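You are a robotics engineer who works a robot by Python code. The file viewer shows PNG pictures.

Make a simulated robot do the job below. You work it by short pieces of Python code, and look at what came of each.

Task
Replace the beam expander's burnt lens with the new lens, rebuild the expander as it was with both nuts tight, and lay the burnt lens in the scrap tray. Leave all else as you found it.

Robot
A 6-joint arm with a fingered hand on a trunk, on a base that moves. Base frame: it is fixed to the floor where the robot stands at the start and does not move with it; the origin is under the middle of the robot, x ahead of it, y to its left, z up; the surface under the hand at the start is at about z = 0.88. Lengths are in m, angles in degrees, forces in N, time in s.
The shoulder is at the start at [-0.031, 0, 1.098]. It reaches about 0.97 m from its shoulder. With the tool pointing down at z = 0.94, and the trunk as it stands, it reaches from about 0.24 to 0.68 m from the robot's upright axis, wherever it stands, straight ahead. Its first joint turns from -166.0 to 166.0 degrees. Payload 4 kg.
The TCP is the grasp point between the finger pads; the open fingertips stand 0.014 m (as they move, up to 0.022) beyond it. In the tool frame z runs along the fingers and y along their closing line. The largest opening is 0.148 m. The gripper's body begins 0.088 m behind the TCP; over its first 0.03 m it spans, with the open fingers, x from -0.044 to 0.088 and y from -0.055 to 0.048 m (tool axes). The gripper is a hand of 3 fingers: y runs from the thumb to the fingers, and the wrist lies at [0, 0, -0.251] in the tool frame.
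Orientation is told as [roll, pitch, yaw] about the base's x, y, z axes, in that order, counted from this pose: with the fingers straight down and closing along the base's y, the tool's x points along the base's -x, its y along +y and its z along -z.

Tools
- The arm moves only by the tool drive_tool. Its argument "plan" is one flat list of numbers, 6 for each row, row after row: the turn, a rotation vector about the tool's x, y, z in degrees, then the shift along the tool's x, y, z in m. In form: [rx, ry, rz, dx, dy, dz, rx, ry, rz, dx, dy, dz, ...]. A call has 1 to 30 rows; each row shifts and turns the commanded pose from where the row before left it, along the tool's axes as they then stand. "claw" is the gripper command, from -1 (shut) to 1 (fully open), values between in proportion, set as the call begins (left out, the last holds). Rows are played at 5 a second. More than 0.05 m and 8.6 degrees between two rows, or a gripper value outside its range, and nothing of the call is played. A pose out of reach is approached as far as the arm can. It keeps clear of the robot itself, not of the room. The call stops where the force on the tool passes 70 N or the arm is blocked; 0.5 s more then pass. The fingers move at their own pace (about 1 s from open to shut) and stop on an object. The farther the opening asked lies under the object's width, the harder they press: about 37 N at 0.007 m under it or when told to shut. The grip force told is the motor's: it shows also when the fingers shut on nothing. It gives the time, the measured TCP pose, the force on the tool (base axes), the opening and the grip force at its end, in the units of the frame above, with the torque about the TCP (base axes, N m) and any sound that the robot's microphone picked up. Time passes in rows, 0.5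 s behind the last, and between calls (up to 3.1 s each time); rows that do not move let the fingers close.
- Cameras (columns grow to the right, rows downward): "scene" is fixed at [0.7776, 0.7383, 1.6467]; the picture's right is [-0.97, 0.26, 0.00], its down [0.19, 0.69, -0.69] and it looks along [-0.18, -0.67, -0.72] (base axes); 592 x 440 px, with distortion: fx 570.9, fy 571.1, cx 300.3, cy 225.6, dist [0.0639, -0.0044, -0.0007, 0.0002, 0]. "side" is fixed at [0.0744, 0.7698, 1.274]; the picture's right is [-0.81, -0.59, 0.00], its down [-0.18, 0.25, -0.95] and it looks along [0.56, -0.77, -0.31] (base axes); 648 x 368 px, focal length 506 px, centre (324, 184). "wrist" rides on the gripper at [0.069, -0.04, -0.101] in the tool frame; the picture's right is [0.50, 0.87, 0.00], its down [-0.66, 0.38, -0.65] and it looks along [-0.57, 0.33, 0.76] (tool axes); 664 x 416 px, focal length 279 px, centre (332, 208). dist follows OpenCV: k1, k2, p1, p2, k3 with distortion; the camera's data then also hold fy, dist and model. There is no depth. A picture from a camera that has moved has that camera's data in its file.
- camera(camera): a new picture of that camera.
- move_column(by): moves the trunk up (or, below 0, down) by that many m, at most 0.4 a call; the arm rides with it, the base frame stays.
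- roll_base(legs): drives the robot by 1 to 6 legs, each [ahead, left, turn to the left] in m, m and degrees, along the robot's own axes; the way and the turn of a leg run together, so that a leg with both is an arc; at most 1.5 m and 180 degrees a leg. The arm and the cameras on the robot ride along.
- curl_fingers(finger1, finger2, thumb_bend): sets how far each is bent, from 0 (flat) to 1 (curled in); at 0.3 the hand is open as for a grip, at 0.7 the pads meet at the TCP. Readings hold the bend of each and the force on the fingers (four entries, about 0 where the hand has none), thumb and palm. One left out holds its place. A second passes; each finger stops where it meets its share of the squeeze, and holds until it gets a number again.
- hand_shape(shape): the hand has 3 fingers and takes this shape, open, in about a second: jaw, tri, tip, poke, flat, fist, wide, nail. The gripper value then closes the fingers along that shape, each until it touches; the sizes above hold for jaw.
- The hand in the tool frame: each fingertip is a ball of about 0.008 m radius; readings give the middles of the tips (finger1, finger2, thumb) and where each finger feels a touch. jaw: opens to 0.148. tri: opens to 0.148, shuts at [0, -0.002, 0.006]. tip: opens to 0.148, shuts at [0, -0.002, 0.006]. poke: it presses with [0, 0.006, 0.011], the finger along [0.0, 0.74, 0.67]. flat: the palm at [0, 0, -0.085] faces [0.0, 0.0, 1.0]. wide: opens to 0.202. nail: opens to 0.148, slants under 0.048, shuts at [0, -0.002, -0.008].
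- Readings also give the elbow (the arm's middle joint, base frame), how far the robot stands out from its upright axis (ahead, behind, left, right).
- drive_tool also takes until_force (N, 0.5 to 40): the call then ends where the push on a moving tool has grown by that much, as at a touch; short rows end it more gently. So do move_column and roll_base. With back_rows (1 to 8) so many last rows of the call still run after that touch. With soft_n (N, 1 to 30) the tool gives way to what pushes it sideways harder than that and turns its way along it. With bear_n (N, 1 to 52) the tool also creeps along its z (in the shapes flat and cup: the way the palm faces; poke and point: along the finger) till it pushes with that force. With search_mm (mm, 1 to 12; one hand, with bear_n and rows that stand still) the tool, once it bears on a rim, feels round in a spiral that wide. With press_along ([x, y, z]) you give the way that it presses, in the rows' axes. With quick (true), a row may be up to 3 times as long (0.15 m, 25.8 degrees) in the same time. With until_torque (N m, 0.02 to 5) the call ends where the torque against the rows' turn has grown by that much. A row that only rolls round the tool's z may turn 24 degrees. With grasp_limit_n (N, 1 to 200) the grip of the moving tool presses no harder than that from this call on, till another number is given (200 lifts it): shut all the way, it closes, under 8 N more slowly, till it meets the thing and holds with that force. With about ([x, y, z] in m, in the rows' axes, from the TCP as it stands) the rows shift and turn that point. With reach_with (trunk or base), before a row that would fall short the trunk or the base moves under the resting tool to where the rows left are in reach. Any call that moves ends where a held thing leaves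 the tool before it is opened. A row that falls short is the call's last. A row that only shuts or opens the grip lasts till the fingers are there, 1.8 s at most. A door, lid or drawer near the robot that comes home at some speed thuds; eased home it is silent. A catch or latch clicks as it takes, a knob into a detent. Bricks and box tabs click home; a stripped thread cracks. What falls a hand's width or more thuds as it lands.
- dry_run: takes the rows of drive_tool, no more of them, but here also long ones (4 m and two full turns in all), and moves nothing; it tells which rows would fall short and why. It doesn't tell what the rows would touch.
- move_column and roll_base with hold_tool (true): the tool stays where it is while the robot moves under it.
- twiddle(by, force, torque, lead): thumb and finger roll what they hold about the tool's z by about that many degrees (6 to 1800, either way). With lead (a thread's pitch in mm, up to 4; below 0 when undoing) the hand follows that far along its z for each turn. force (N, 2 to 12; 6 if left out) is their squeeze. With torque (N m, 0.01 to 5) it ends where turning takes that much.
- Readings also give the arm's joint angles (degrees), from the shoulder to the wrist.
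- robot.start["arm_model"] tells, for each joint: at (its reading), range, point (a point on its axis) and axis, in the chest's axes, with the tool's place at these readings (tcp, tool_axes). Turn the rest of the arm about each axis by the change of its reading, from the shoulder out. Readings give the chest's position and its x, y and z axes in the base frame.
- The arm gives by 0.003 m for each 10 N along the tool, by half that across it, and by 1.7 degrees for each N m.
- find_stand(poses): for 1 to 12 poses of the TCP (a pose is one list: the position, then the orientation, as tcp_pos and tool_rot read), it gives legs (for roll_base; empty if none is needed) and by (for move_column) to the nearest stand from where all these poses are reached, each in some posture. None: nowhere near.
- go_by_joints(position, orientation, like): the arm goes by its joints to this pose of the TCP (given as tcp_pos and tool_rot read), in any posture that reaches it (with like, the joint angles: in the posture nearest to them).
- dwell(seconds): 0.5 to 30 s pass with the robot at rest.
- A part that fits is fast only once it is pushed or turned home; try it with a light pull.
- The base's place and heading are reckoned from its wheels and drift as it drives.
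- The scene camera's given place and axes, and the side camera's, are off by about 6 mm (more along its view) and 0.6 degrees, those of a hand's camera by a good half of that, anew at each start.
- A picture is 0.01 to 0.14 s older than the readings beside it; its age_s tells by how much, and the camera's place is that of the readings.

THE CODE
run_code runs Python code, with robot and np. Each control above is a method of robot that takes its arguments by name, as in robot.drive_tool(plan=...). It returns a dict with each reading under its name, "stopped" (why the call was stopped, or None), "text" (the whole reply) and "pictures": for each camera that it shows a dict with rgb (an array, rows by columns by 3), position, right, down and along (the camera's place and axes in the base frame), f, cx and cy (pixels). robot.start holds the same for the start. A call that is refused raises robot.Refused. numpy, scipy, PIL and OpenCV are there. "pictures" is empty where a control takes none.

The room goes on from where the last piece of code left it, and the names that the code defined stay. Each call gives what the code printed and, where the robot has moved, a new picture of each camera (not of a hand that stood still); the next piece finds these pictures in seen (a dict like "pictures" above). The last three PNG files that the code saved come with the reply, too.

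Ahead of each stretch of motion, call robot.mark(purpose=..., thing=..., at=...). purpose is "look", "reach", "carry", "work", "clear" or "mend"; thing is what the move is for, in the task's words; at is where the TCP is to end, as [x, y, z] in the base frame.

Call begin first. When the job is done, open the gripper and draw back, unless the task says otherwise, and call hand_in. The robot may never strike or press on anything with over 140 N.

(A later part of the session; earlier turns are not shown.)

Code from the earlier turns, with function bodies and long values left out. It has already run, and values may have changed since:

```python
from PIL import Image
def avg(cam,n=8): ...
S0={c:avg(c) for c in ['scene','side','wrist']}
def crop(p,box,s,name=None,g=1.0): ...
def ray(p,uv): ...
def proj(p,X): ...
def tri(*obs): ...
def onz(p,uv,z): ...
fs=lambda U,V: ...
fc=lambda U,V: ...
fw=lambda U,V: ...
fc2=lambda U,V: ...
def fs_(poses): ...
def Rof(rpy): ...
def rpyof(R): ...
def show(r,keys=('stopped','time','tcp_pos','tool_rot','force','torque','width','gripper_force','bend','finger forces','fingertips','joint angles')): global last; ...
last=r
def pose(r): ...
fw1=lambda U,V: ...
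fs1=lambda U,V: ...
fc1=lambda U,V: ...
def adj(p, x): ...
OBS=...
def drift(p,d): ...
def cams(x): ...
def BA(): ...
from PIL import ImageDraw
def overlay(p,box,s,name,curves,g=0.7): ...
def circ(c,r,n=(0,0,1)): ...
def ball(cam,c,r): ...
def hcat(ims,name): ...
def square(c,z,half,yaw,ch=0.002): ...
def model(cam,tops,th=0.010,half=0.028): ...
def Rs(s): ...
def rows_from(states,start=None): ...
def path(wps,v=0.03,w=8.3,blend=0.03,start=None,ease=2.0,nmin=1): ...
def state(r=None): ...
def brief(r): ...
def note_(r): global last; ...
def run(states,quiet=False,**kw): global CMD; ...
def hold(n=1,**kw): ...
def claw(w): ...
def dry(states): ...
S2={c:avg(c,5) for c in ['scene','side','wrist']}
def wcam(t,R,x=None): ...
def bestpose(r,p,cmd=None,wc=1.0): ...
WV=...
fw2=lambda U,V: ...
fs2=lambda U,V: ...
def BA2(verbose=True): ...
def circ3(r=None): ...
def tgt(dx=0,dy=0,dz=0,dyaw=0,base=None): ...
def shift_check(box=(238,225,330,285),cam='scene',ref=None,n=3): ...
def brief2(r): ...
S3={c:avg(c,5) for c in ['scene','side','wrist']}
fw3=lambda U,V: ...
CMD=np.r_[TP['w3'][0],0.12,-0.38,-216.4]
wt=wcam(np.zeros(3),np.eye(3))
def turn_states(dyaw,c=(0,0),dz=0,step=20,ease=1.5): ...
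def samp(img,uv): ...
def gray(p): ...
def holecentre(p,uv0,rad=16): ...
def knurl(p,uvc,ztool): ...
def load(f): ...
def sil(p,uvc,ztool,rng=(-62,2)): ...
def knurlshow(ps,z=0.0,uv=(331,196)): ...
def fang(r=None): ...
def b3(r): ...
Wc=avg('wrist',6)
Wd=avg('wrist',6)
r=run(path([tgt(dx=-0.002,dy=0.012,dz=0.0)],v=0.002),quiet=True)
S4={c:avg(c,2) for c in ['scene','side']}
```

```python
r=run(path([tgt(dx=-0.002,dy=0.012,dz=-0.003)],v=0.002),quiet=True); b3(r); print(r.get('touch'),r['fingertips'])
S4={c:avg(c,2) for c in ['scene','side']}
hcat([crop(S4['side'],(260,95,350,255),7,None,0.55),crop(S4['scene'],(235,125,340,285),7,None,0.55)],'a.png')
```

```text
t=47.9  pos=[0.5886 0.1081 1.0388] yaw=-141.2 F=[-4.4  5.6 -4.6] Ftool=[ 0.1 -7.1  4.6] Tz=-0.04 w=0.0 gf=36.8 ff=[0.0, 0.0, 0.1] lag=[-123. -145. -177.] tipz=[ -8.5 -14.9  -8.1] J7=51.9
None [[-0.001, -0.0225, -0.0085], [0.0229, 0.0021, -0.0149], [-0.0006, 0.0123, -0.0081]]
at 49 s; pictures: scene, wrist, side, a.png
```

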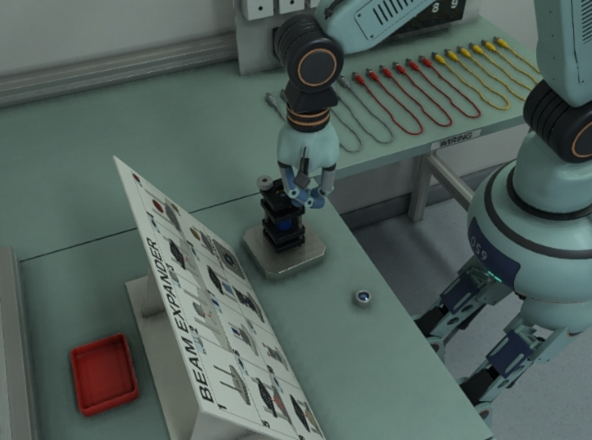

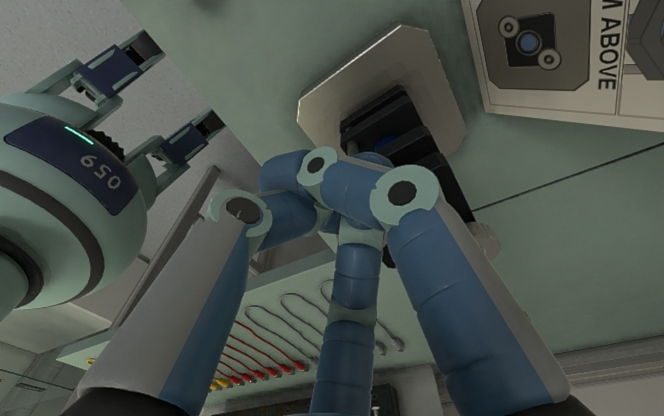

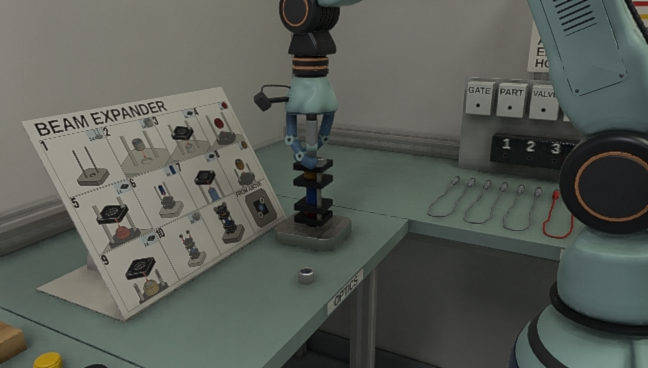

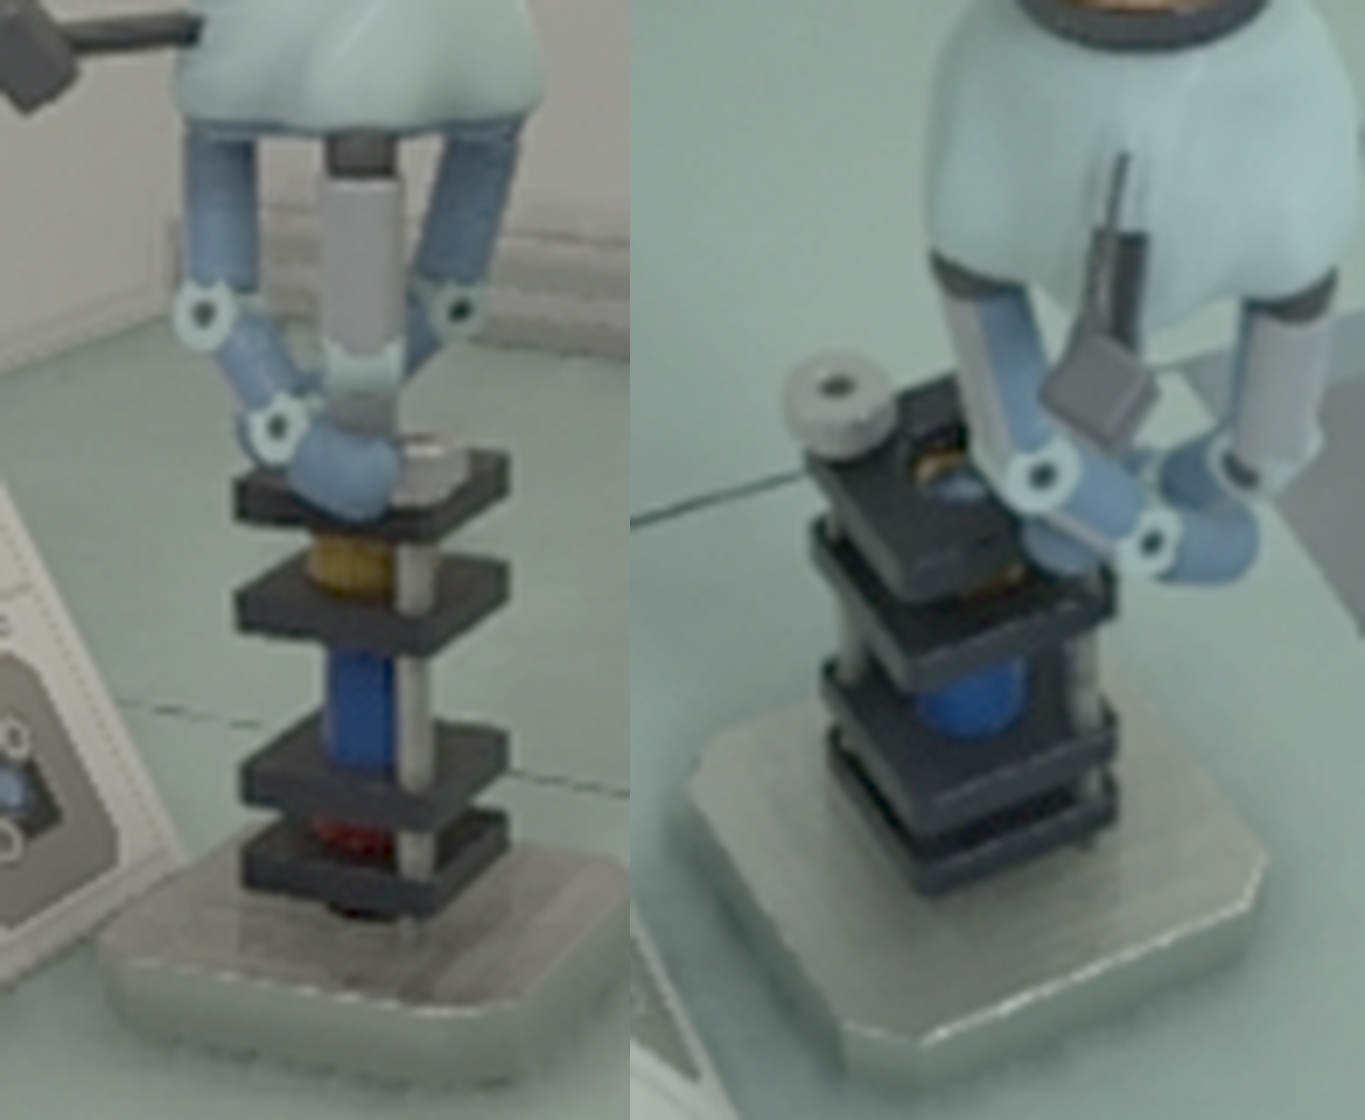

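```python
r=run(path([tgt(dx=-0.004,dy=0.006,dz=-0.0005)],v=0.002),quiet=True); b3(r)
if np.linalg.norm(r['force'])<2.5:
    r=run(path([tgt(dz=0.028),np.r_[0.592,0.084,1.078,0,0,CMD[5]]],v=0.012,blend=0.012),quiet=True); b3(r)
    r=robot.hand_shape(shape='tip'); note_(r); brief(r)
    S5={c:avg(c,6) for c in ['scene','side','wrist']}
    crop(S5['wrist'],(250,20,470,220),5.5,'a.png',0.55)
    shift_check(ref=S3['scene']);
```

```text
t=51.2  pos=[0.5859 0.1121 1.0382] yaw=-141.1 F=[-0.3  0.5 -0.5] Ftool=[ 0.1 -0.6  0.5] Tz=0.0 w=0.0 gf=37.1 ff=[0.0, 0.1, 0.1] lag=[ -77. -130.   45.] tipz=[ 5.2 -2.   3.4] J7=52.9
t=53.1  pos=[0.5936 0.0825 1.0749] yaw=-141.1 F=[ 0.3 -0.1  0. ] Ftool=[0.2 0.3 0. ] Tz=0.01 w=0.0 gf=37.5 ff=[0.0, 0.1, 0.1] lag=[ -70. -128.   45.] tipz=[ 5.5 -1.6  3.4] J7=48.5
t=54.1 stop=None pos=[0.5936 0.0826 1.0749] rot=[   0.3   -0.1 -141.1] err_mm=[ 1.6 -1.4 -3.1] err_deg=[ 0.3 -0.1  0.1] F=[-0.6, 0.9, -0.2] T=[0.02, -0.01, -0.02] w=0.1392 gf=0.1 J=[10.8, 6.7, 0.0, 101.4, 1.4, 63.1, 48.6]
   bend [0.32, 0.32, 0.32] ff [0.1, 0.1, 0.0, 0.1, 0.0, 0.1] tips [[0.0678, 0.0395, 0.008], [-0.0667, 0.0393, 0.008], [0.0, -0.0789, 0.007]]
scene cc 0.995 shift px [ 0.24 -0.1 ] rot -0.15
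at 54 s; pictures: scene, wrist, side, a.png
```

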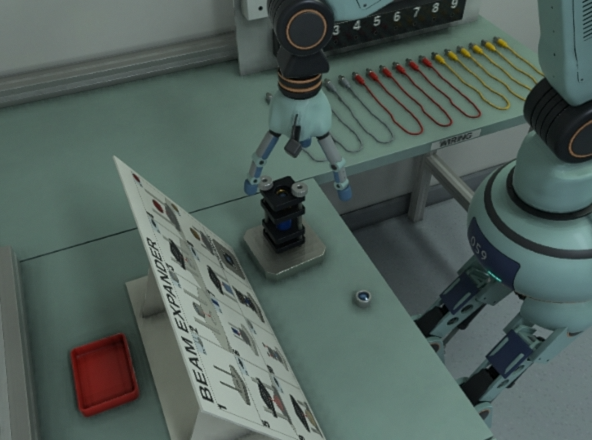

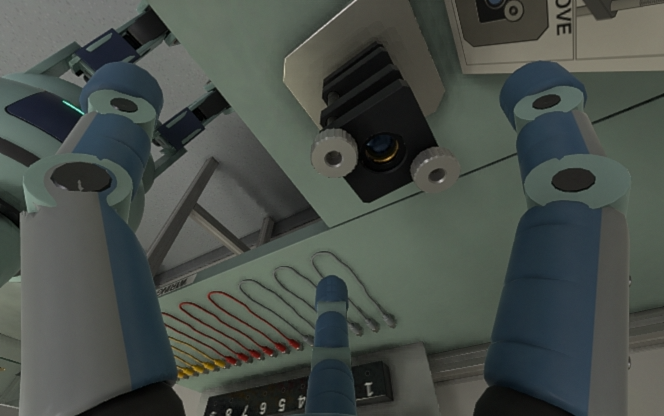

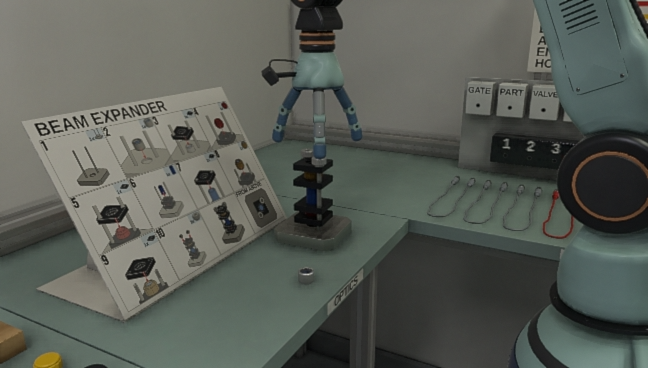

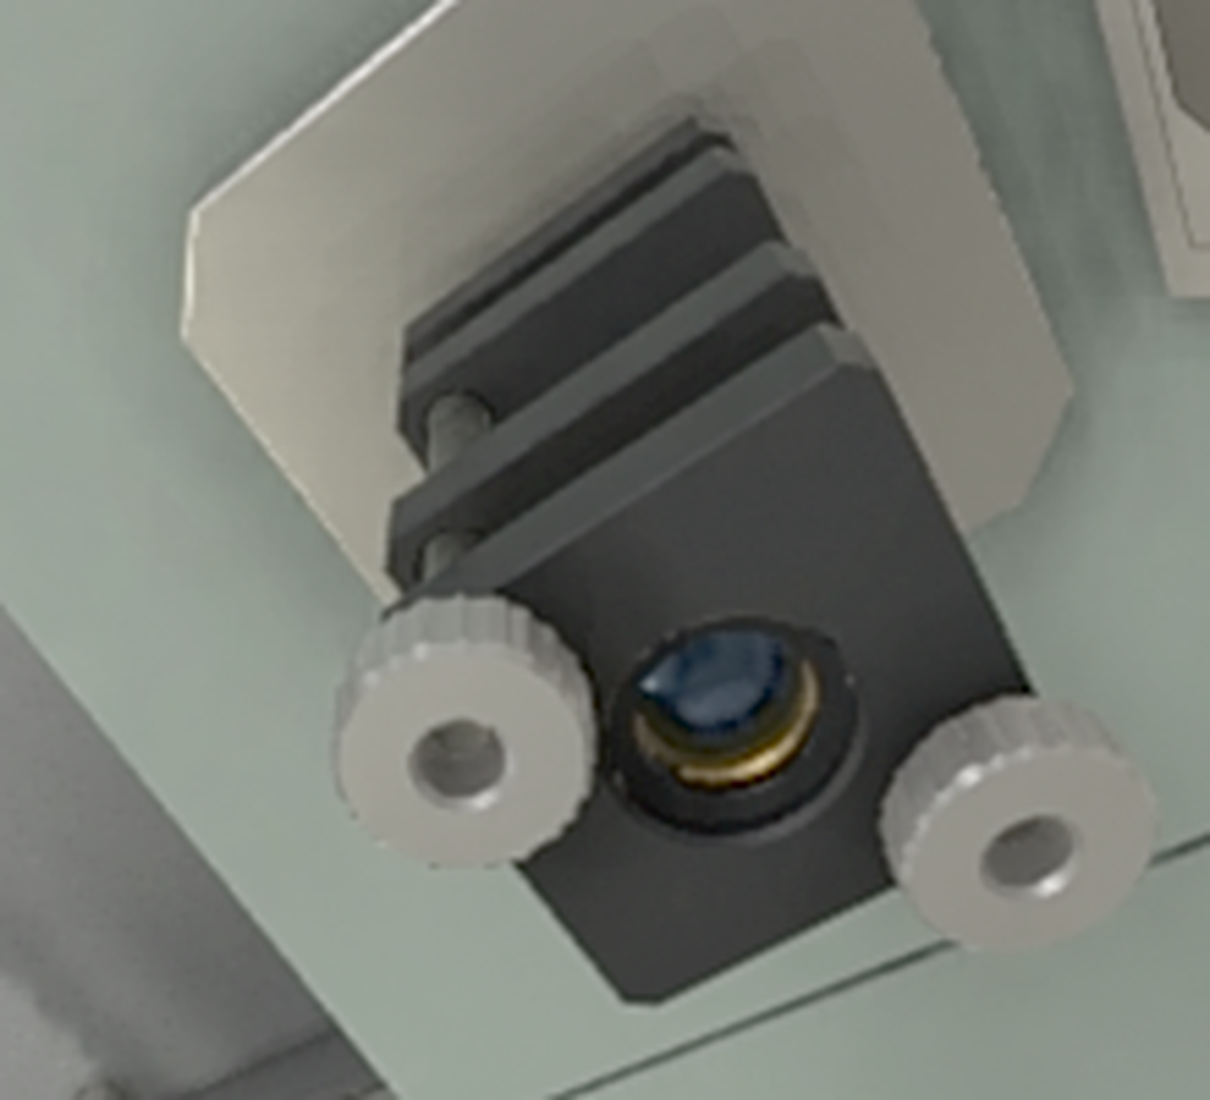

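```python
WV['w5']=bestpose(last,S5['wrist'])
fw5=lambda U,V:(250+U/5.5,20+V/5.5)
uB,_=holecentre(S5['wrist'],fw5(462,764),14); uA=fw5(1032,857); print(uB,fw5(462,764))
OBS['nA3']=[('w5',uA)]; OBS['nB3']=[('w5',uB)]
hcat([crop(S5['scene'],(250,170,320,210),14,None,.6)],'b.png')
w5=wcam(*WV['w5']); print(onz(w5,uA,1.0413),onz(w5,uB,1.0413),WV['w5'][0])
del OBS['nA3'],OBS['nB3']
rows=[]
for p,z,uv in [(Wc,0.0005,(331,195)),(Wd,0.0005,(331,195)),(S5['wrist'],WV['w5'][0][2]-1.0413,uB)]:
    uvc,ax=holecentre(p,uv,17 if z<0.01 else 14); m=sil(p,uvc,z,(-75,15)); rows.append(np.clip(m/np.percentile(m,80),0,1.3)/1.3*255)
im=Image.fromarray(np.vstack(rows).astype(np.uint8)); im.resize((im.width*8,im.height*4),Image.BICUBIC).save('a.png')
```

```text
[333.6007 158.8741] (334.0, 158.9090909090909)
[0.6443 0.0491 1.0413] [0.5943 0.08   1.0413] [0.5943 0.0832 1.0763]
at 54 s; pictures: b.png, a.png
```

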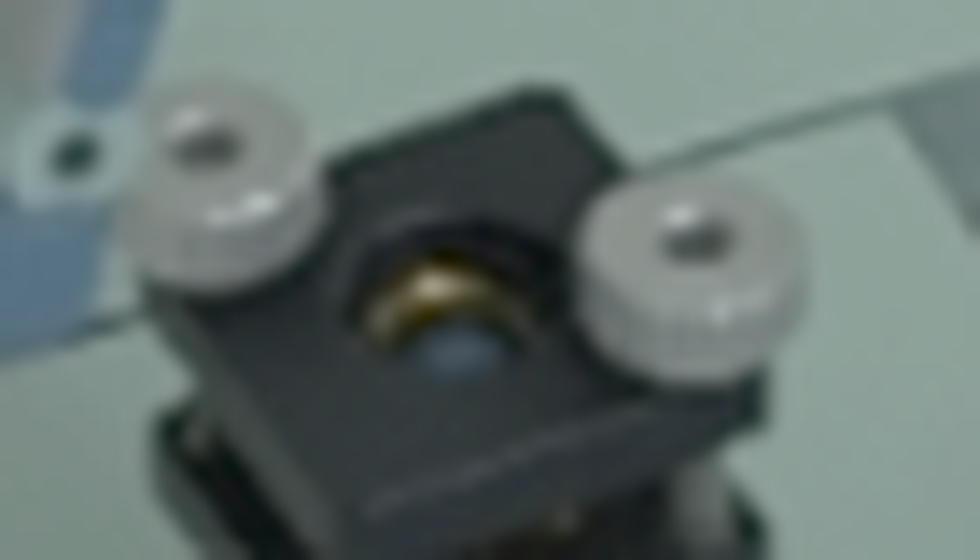

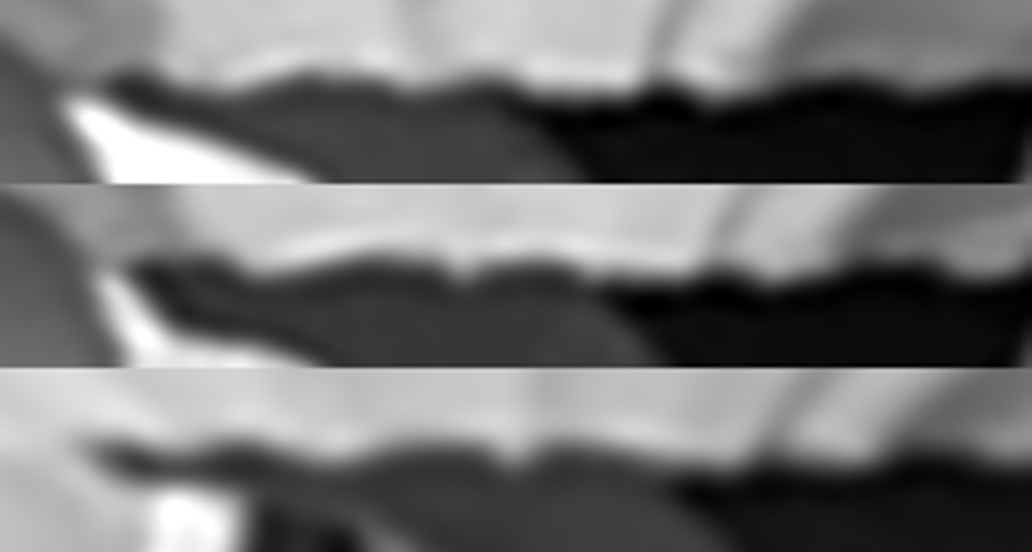

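```python
CMD=np.r_[WV['w5'][0],0.2,-0.1,-141.1]
robot.mark(purpose='mend',thing='near nut (regrip)',at=[0.5943,0.080,1.042])
st=path([[0.5943,0.080,1.066,0,0,-141.1],[0.5943,0.080,1.0445,0,0,-141.1]],v=0.006,blend=0.004)
r=run([CMD.copy()]*2+st+[st[-1]],claw=claw(0.036),grasp_limit_n=200)
def nut_in_tool(uv=(331,192),n=4,zs=(0.002,0.003,0.004)):
    W=avg('wrist',n); uvc,ax=holecentre(W,uv,17); o,d=ray(wt,uvc); t,R=bestpose(last,W)
    print('uv',uvc.round(2),np.round(ax,1),'tool',t,[((o+d*(z-o[2])/d[2])*1000).round(1).tolist() for z in zs]); return W,uvc
W,uvc=nut_in_tool()
```

```text
t=58.8 stop=None pos=[0.5923 0.0792 1.045 ] rot=[  -0.4   -0.1 -141.2] err_mm=[-2.  -0.8  0.5] err_deg=[-0.4 -0.1 -0.1] F=[0.1, -0.8, 1.0] T=[0.01, -0.01, -0.01] w=0.0359 gf=0.1 J=[11.4, 8.8, 0.0, 104.1, 2.3, 58.8, 47.4]
   bend [0.61, 0.61, 0.6] ff [0.0, 0.0, 0.1, 0.0, 0.1, 0.1] tips [[0.022, 0.0127, 0.0063], [-0.0219, 0.0129, 0.0065], [0.0002, -0.0259, 0.006]]
   extra {"joints allow a turn about the tool's z of": [120.0, -220.0]}
uv [333.28 189.63] [19.  22.2] tool [0.5933 0.0799 1.0459] [[1.8, -0.1, 2.0], [1.1, 0.3, 3.0], [0.5, 0.6, 4.0]]
at 59 s; pictures: scene, wrist, side
```

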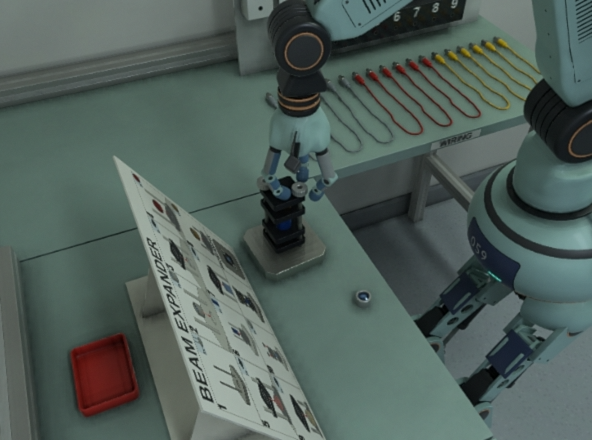

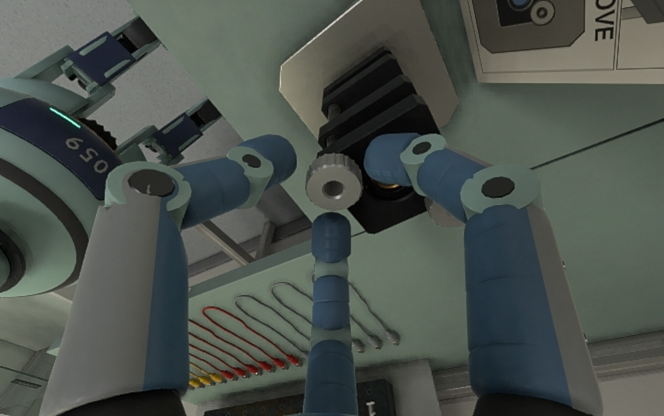

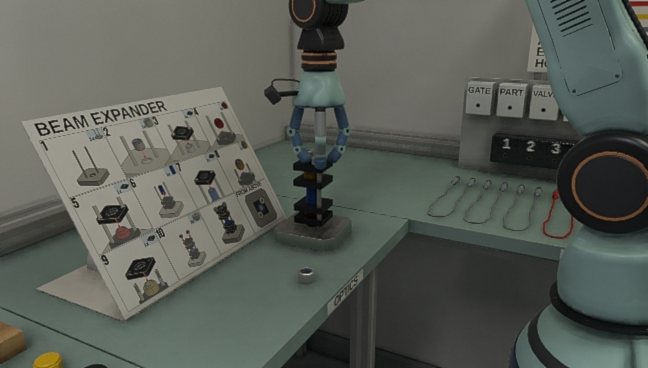

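```python
def tshift(d,base=None):
    s=(CMD if base is None else base).copy(); s[:3]+=Rs(s)@np.array(d,float); return s
s=tshift([0.0008,0.00045,0.003]); r=run([s,s],quiet=True); b3(r)
W,uvc=nut_in_tool((331,196),zs=(0,0.0005,0.001))
robot.mark(purpose='work',thing='near nut (break loose)',at=list(CMD[:3]))
r=robot.twiddle(by=-60,force=12,torque=0.9,lead=-1.25); note_(r); print(r['text'])
W2,uvc=nut_in_tool((331,196),zs=(0,0.0005,0.001))
knurlshow([W,W2],0.0005); shift_check(ref=S3['scene']);
```

```text
t=59.3  pos=[0.5939 0.078  1.0423] yaw=-141.2 F=[0.3 0.5 1.3] Ftool=[ 0.5 -0.2 -1.3] Tz=-0.03 w=0.0357 gf=0.0 ff=[1.1, 0.1, 0.1] lag=[-0. -0.  0.] tipz=[6.3 6.5 6. ] J7=47.4
uv [330.   193.43] [19.1 22.6] tool [0.5948 0.0794 1.0423] [[0.6, -1.1, 0.0], [0.3, -0.9, 0.5], [-0.0, -0.7, 1.0]]
time: 66.2
tcp_pos: [0.5923, 0.0778, 1.0419]
tool_rot: [0.0, 0.1, -81.3]
force: [-0.4, 0.0, 0.3]
mean force: [1.81, 0.82, -0.07]
torque: [0.05, 0.0, -0.03]
width: 0.0315
gripper_force: 0.0
shape: tip
bend: [0.63, 0.65, 0.61]
finger forces: [0.2, 0.0, 0.1, 0.1, 0.1, 0.0]
fingertips: [[0.0164, 0.0143, 0.0052], [-0.0116, 0.0187, 0.0032], [0.0, -0.024, 0.0063]]
joint angles: [11.5, 8.8, 0.0, 104.5, 2.4, 58.1, -12.7]
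elbow: [0.279, 0.0982, 1.4453]
trunk travel left (down, up): [-0.25, 0.067]
robot x, y, heading: [0.1627, 0.097, 8.6]
stands out: [0.475, 0.293, 0.343, 0.26]
chest position: [0.103, 0.0888, 1.1038]
chest axes: [[0.9769, 0.1482, -0.1542], [-0.15, 0.9887, 0.0], [0.1524, 0.0231, 0.988]]
fingers rolled: -60.0
strokes: 1
uv [334.14 192.52] [19.4 22.4] tool [0.5933 0.0779 1.0434] [[1.9, 0.2, 0.0], [1.6, 0.4, 0.5], [1.3, 0.6, 1.0]]
[330.   193.43]
[334.14 192.52]
scene cc 0.995 shift px [ 0.22 -0.05] rot -0.2
at 66 s; pictures: scene, wrist, side, a.png
```

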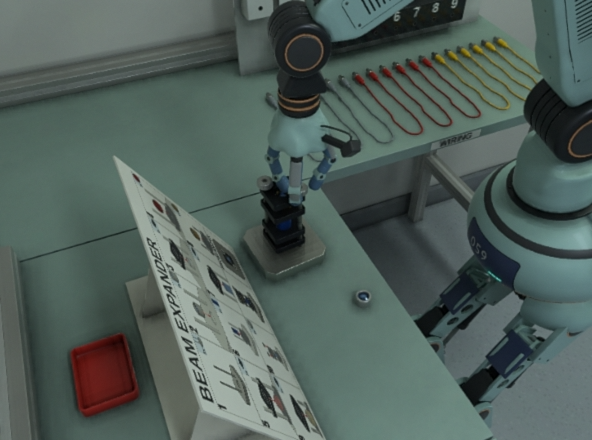

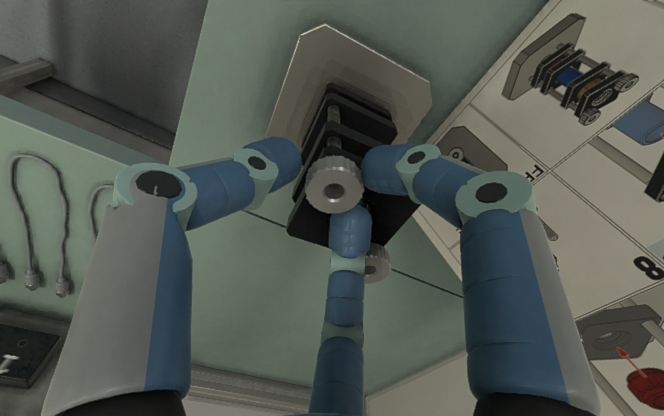

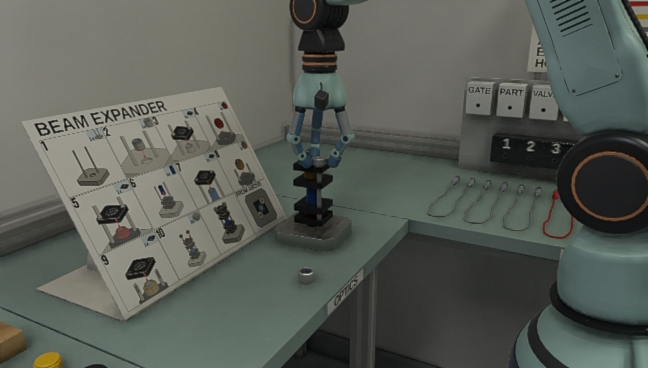

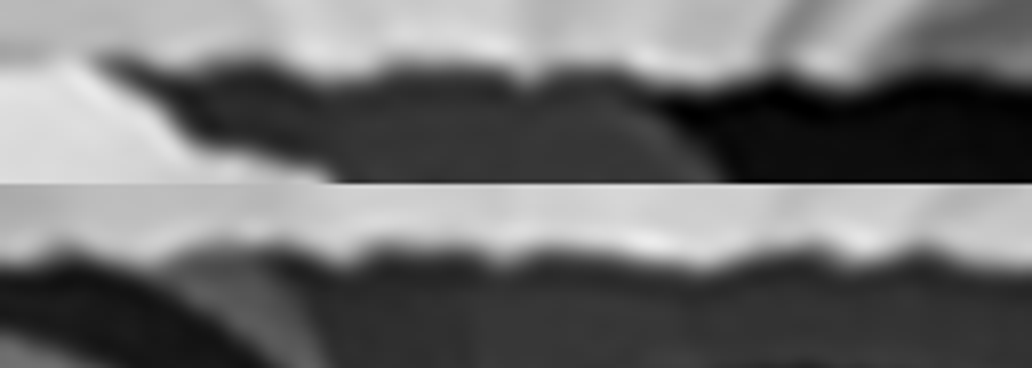

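```python
CMD[5]+=59.9; CMD[2]+=0.0002
s=tshift([0.0012,0.0002,0.0003]); r=run([s,s,s],claw=claw(0.036),grasp_limit_n=10,quiet=True); b3(r)
W,uvc=nut_in_tool((331,196),zs=(0,0.0005,0.001))
r=hold(3,claw=-1,quiet=True); b3(r); print(circ3())
Wa=avg('wrist',4)
r=run(turn_states(22,step=5),quiet=True,until_torque=0.2); b3(r)
Wb=avg('wrist',4); knurlshow([Wa,Wb],0.0005)
```

```text
t=67.1  pos=[0.5943 0.079  1.0435] yaw=-81.3 F=[ 0.2  0.2 -0.2] Ftool=[0.2 0.2 0.2] Tz=-0.03 w=0.0363 gf=0.2 ff=[0.0, 0.0, 0.0] lag=[ 4.  0. -0.] tipz=[5.5 5.4 6. ] J7=-12.5
uv [332.54 193.41] [19.1 21.4] tool [0.594  0.0795 1.0434] [[1.2, -0.1, 0.0], [0.8, 0.1, 0.5], [0.5, 0.3, 1.0]]
t=68.5  pos=[0.5939 0.0793 1.0434] yaw=-81.3 F=[-0.3  0.4 -0.1] Ftool=[ 0.4 -0.2  0.1] Tz=-0.01 w=0.0209 gf=7.3 ff=[6.6, 5.4, 6.7] lag=[2. 2. 0.] tipz=[6.1 6.  5.5] J7=-12.5
(array([-0.0002,  0.0009]), np.float64(0.018366913412885107))
resynced
t=70.6 stopped in row 6: the torque grew by the amount asked; the commanded pose is now the measured one pos=[0.5943 0.0793 1.0431] yaw=-60.5 F=[-1.6  0.3  0.4] Ftool=[ 1.1 -1.2 -0.4] Tz=-0.21 w=0.021 gf=10.0 ff=[11.3, 8.7, 10.1] lag=[9. 7. 0.] tipz=[5.9 5.7 5.5] J7=-33.4
[333.09 194.56]
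[332.34 194.81]
at 71 s; pictures: scene, wrist, side, a.png
```

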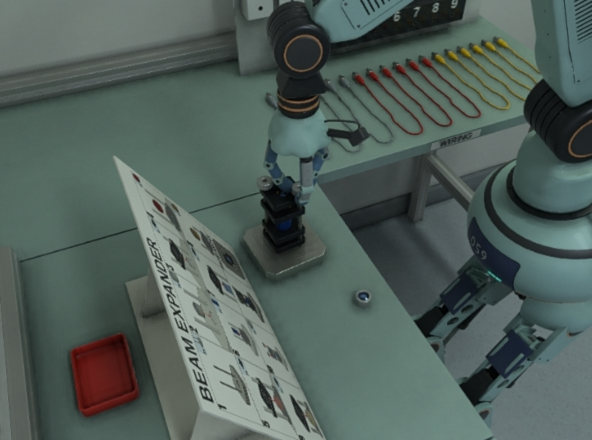

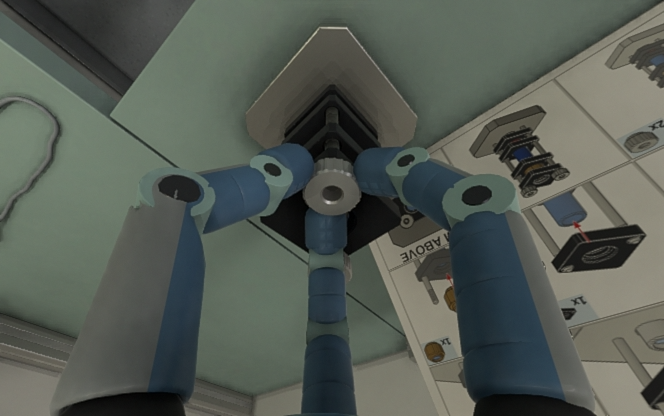

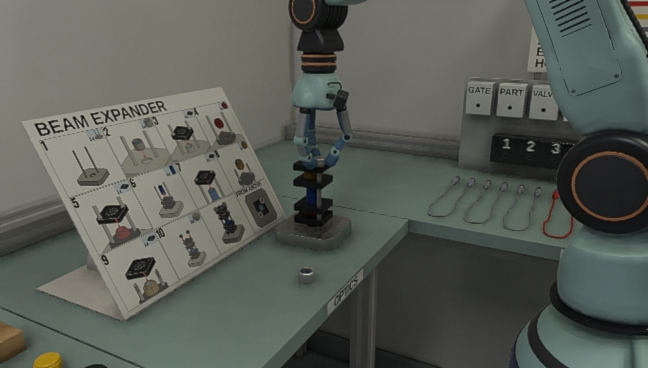

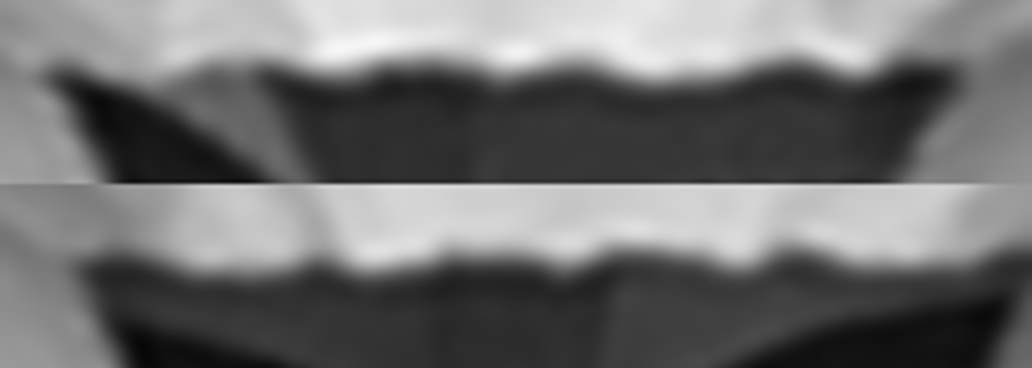

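```python
robot.mark(purpose='work',thing='near nut (break loose)',at=[0.5943,0.0793,1.041])
r=run([tgt(dz=-0.0005),tgt(dz=-0.001,dyaw=0.5),tgt(dz=-0.0015,dyaw=1),tgt(dz=-0.002,dyaw=1.5)],claw=claw(0.0145),grasp_limit_n=200,quiet=True); b3(r); print(r.get('touch'))
Ws=[avg('wrist',3)]
for i in range(2):
    if abs(r['torque'][2])>0.5 or r['stopped'] or np.linalg.norm(r['force'][:2])>5: break
    r=run([tgt(dyaw=k) for k in (1,2,3)],quiet=True); b3(r); print(r.get('touch')); Ws.append(avg('wrist',3))
knurlshow([Wb]+Ws,0.0)
```

```text
t=71.8  pos=[0.5928 0.0786 1.0413] yaw=-59.1 F=[0.  0.2 3. ] Ftool=[ 0.2  0.1 -3. ] Tz=-0.35 w=0.0215 gf=37.1 ff=[37.0, 32.3, 37.6] lag=[ 9.  9. -1.] tipz=[4.9 3.3 5.1] J7=-34.9
[[0.0114, 0.0085, 0.0056], [-0.013, 0.0053, 0.0042], [0.0001, -0.0118, 0.0051]]
resynced
t=73.2 stopped in row 3: the held thing left the tool; the commanded pose is now the measured one pos=[0.5929 0.0767 1.0461] yaw=-55.3 F=[-1.  -7.2 12.8] Ftool=[ -5.3  -4.9 -12.8] Tz=0.21 w=0.0021 gf=0.2 ff=[18.5, 0.0, 0.0] lag=[ -81. -119. -180.] tipz=[-0.5 -7.3 -4.2] J7=-39.0
[[0.011, -0.0095, 0.0032], None, None]
[332.34 194.81]
[332.96 195.99]
[330.18 189.47]
at 74 s; pictures: scene, wrist, side, a.png
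```

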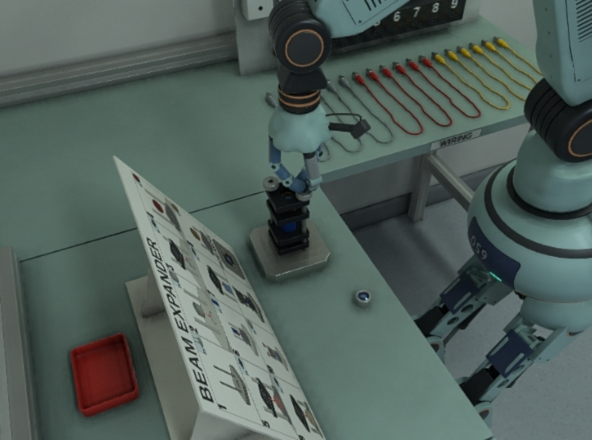

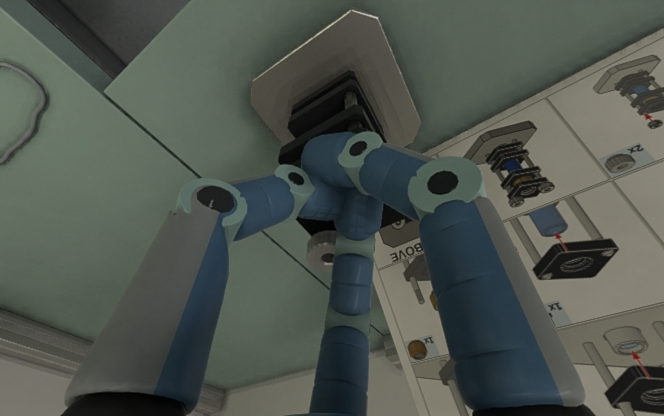

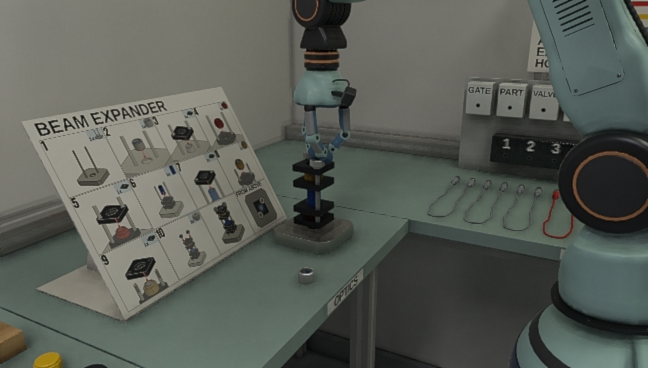

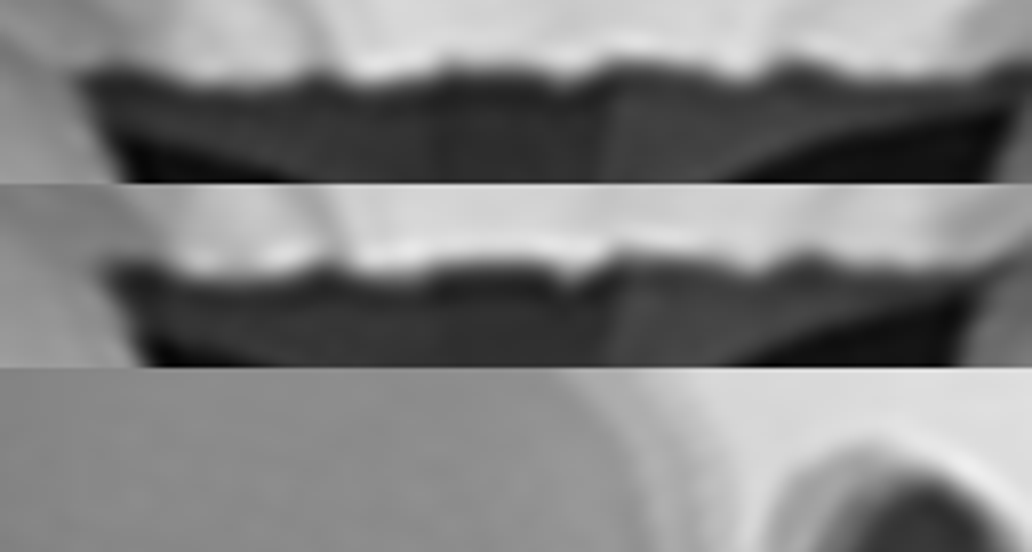

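```python
robot.mark(purpose='mend',thing='near nut (lift off after the slip)',at=[0.590,0.080,1.07])
r=run(path([tgt(dz=0.028)],v=0.006),quiet=True); b3(r)
r=hold(2,claw=claw(0.045),quiet=True); b3(r); print(r['fingertips'])
S6={c:avg(c,6) for c in ['scene','side','wrist']}
crop(S6['wrist'],(220,20,440,260),5,'a.png',0.55)
hcat([crop(S0['scene'],(235,165,345,290),6,None,.6),crop(S6['scene'],(235,165,345,290),6,None,.6)],'b.png')
```

```text
t=75.5  pos=[0.592  0.0785 1.069 ] yaw=-55.5 F=[-0.8 -0.3  0.2] Ftool=[ 0.2 -0.8 -0.2] Tz=-0.01 w=0.0156 gf=0.1 ff=[0.0, 0.1, 0.0] lag=[-1. -3. -1.] tipz=[6.4 5.3 5.2] J7=-38.5
t=76.5  pos=[0.5919 0.0785 1.0688] yaw=-55.5 F=[-0.  -0.2 -0.1] Ftool=[-0.1 -0.1  0.1] Tz=-0.01 w=0.0443 gf=0.2 ff=[0.1, 0.0, 0.1] lag=[-1.  1. -0.] tipz=[6.  6.3 6. ] J7=-38.5
[[0.0268, 0.0147, 0.006], [-0.0264, 0.0148, 0.0063], [-0.0002, -0.0294, 0.006]]
at 77 s; pictures: scene, wrist, side, a.png, b.png
```

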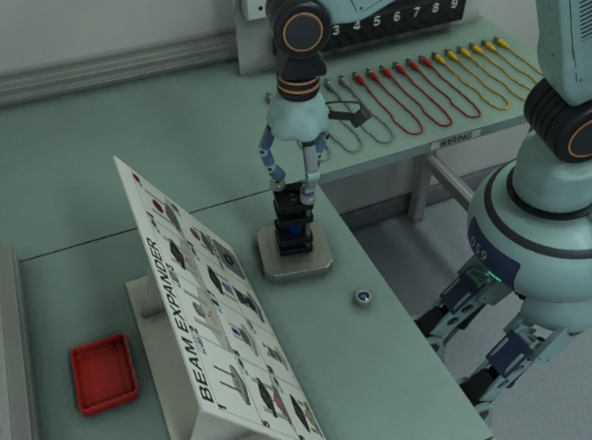

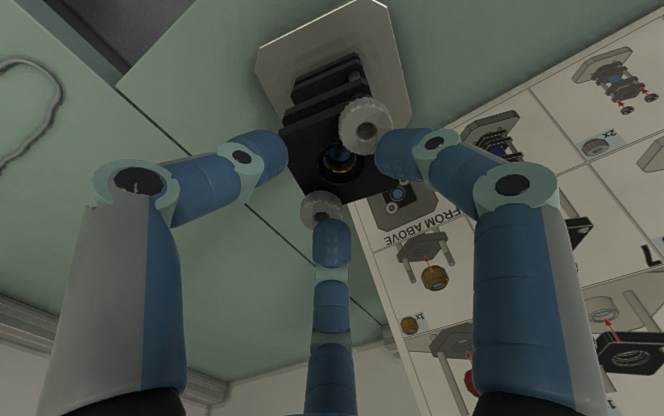

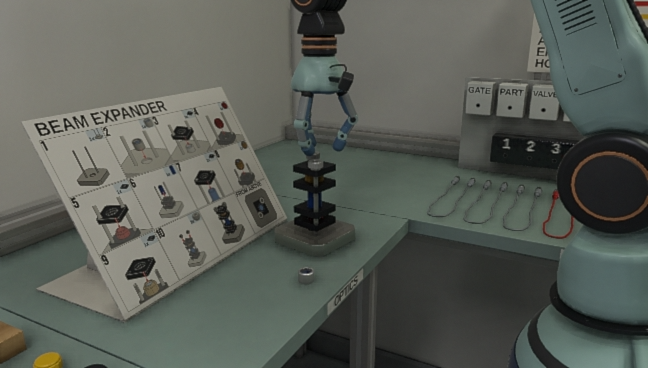

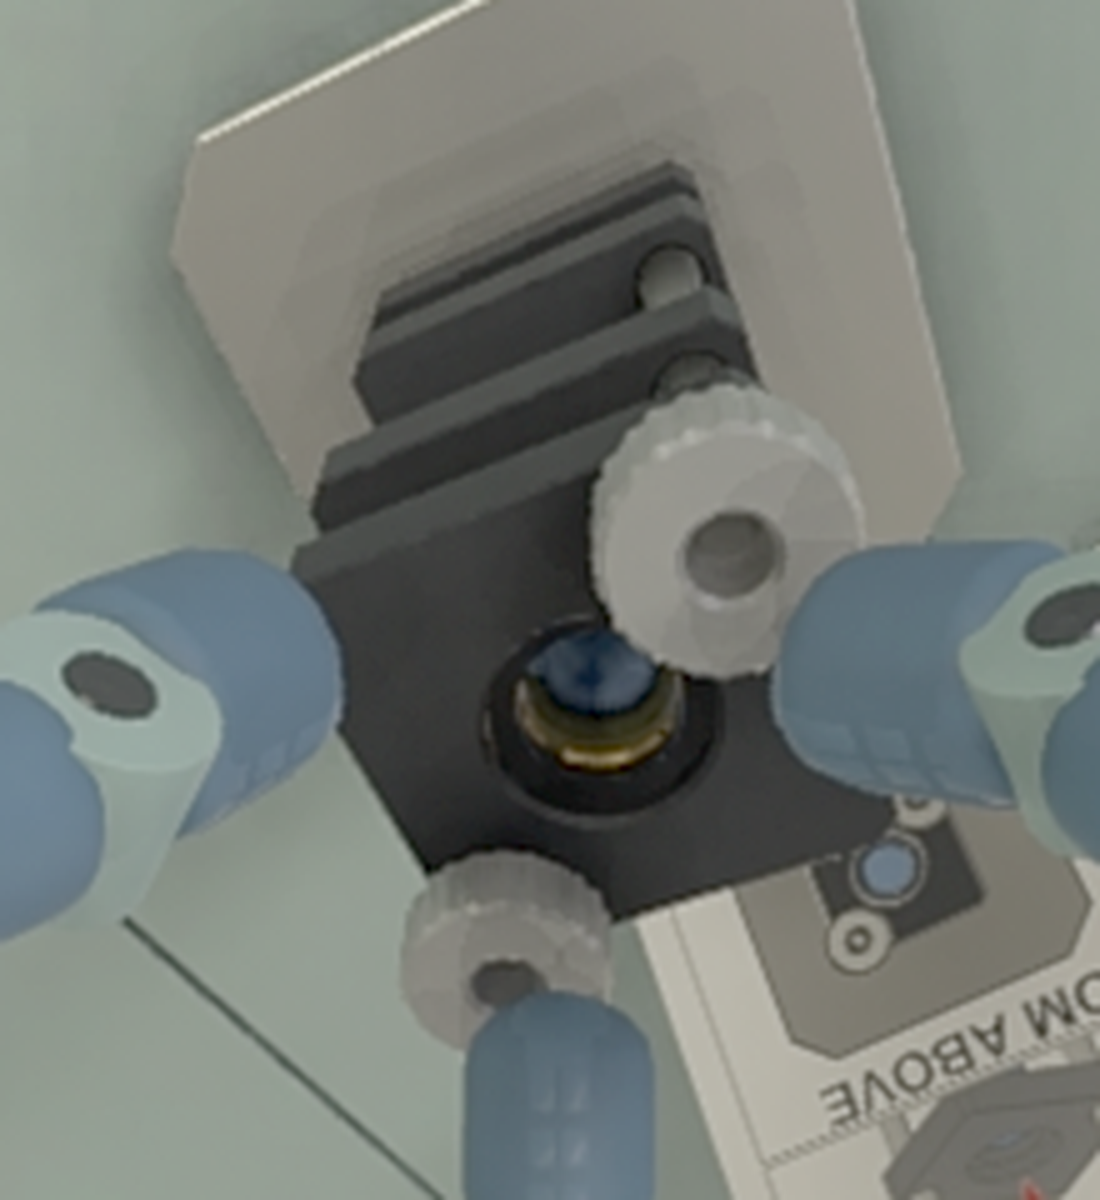

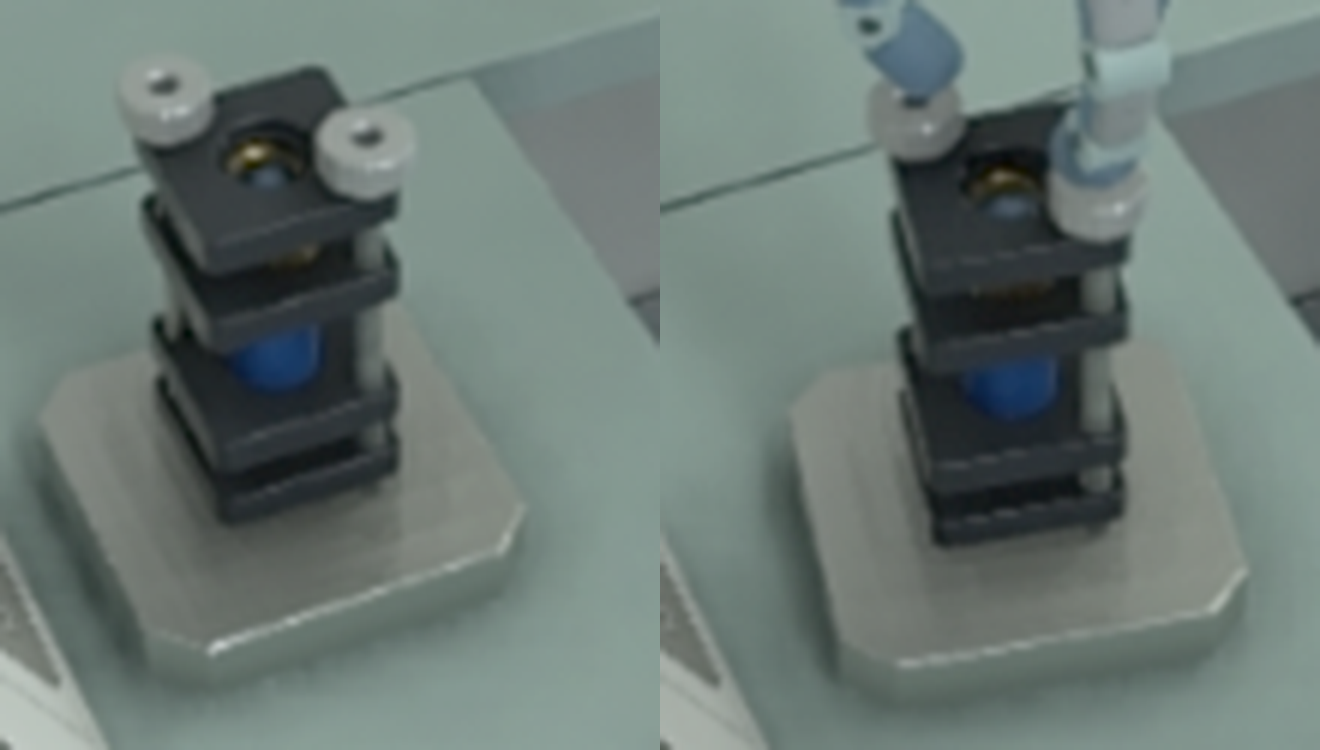

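```python
def intool(uv,z):
    o,d=ray(wt,uv); return o+d*(z-o[2])/d[2]
def knurl_phase(p,c,lo=-180,hi=180,minc=12):
    """phase (deg mod 15, tool frame) of the teeth from the silhouette; c = centre of the nut's top in the tool frame"""
    g=gray(p); camd=np.arctan2(*(wt['position']-c)[[1,0]]); res=[]
    a=np.radians(np.arange(0,360,0.75)); rr=np.linspace(0.0112,0.0140,29)
    near=np.cos(a-camd)>0
    zz=np.where(near,0.0098,0.0008)
    X=np.stack([c[0]+rr[:,None]*np.cos(a)[None],c[1]+rr[:,None]*np.sin(a)[None],c[2]+zz[None]+0*rr[:,None]],-1)
    m=samp(g,proj(wt,X.reshape(-1,3))).reshape(29,-1); i0=m[:4].mean(0); i1=m[-4:].mean(0); con=i0-i1
    from scipy.ndimage import gaussian_filter1d as gf
    i0s,i1s=gf(i0,10,mode='wrap'),gf(i1,3,mode='wrap')
    e=((m-i1s)/np.where(np.abs(i0s-i1s)>1,i0s-i1s,1)).mean(0); e=e-gf(e,12,mode='wrap')
    w=(gf(con,6,mode='wrap')>30)&(np.abs(i1-gf(i1,6,mode='wrap'))<6)&(np.abs(np.cos(a-camd))>0.25); w=gf(w.astype(float),4,mode='wrap')**3
    z=(np.clip(e,-.2,.2)*w*np.exp(1j*24*a)).sum(); return np.degrees(np.angle(z))/24%15,abs(z)/max(w.sum(),1),w.sum()*0.75
def analyse(p,uA,uB,z,radA=14,radB=14,fitA=True):
    if fitA: uA,_=holecentre(p,uA,radA)
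    uB,_=holecentre(p,uB,radB); a,b=intool(uA,z),intool(uB,z)
    th=np.degrees(np.arctan2(*(a-b)[[1,0]])); out=[]
    for c in (a,b):
        ph,amp,n=knurl_phase(p,c); out.append(((ph-th)%15,amp,n))
    print('dist',round(np.linalg.norm(a-b),4),'A',np.round(out[0],2),'B',np.round(out[1],2)); return a,b
analyse(S2['wrist'],fw2(548,108),fw2(595,941),0.030,fitA=False)
analyse(S3['wrist'],fw3(863,305),fw3(505,898),0.019,fitA=False,radB=15)
analyse(S5['wrist'],fw5(1032,857),fw5(462,764),0.035,fitA=False)
WV['w6']=bestpose(last,S6['wrist']); fw6=lambda U,V:(220+U/5,20+V/5)
a,b=analyse(S6['wrist'],fw6(508,985),fw6(735,556),WV['w6'][0][2]-1.0413,fitA=False,radB=16)
t,R=WV['w6']; A,B=t+R@a,t+R@b; E=(A+B)/2; ang=np.degrees(np.arctan2(*(B-A)[[1,0]])); print(A,B,E,ang)
```

```text
dist 0.0588 A [  6.66   0.03 129.27] B [ 2.32  0.   54.94]
dist 0.0595 A [  6.03   0.03 118.39] B [  6.71   0.02 110.06]
dist 0.0586 A [ 7.66  0.02 95.49] B [  4.02   0.04 125.55]
dist 0.0583 A [  5.54   0.02 112.69] B [12.71  0.01 79.01]
[0.6247 0.0569 1.041 ] [0.5863 0.1008 1.0415] [0.6055 0.0789 1.0412] 131.20609290504953
at 77 s; pictures: none, as the robot has not moved
```

```python
def unwrap(p,uA,uB,z,which='B',rad=15):
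    uB,_=holecentre(p,uB,rad); a_,b_=intool(uA,z),intool(uB,z); th=np.arctan2(*(a_-b_)[[1,0]]); c=b_ if which=='B' else a_
    g=gray(p); camd=np.arctan2(*(wt['position']-c)[[1,0]])
    a=th+np.radians(np.arange(0,360,0.5)); rr=np.linspace(0.0105,0.0145,41); zz=np.where(np.cos(a-camd)>0,0.0098,0.0008)
    X=np.stack([c[0]+rr[:,None]*np.cos(a)[None],c[1]+rr[:,None]*np.sin(a)[None],c[2]+zz[None]+0*rr[:,None]],-1)
    return samp(g,proj(wt,X.reshape(-1,3))).reshape(41,-1)
ms=[unwrap(S2['wrist'],fw2(548,108),fw2(595,941),0.030,rad=14),unwrap(S3['wrist'],fw3(863,305),fw3(505,898),0.019),unwrap(S5['wrist'],fw5(1032,857),fw5(462,764),0.035,rad=14),unwrap(S6['wrist'],fw6(508,985),fw6(735,556),0.028,rad=16)]
M=np.vstack(ms); M=(np.clip(M/180,0,1)**0.7*255).astype(np.uint8)
M=np.vstack([M[:,:360],np.zeros((6,360),np.uint8),M[:,360:]])
im=Image.fromarray(M).resize((1440,M.shape[0]*3),Image.BICUBIC).convert('RGB'); d=ImageDraw.Draw(im)
for k in range(12):
    for y0 in range(0,im.height,123): d.line([k*120,y0,k*120,y0+25],fill='red')
im.save('a.png')
```

```text
at 77 s; pictures: a.png
```

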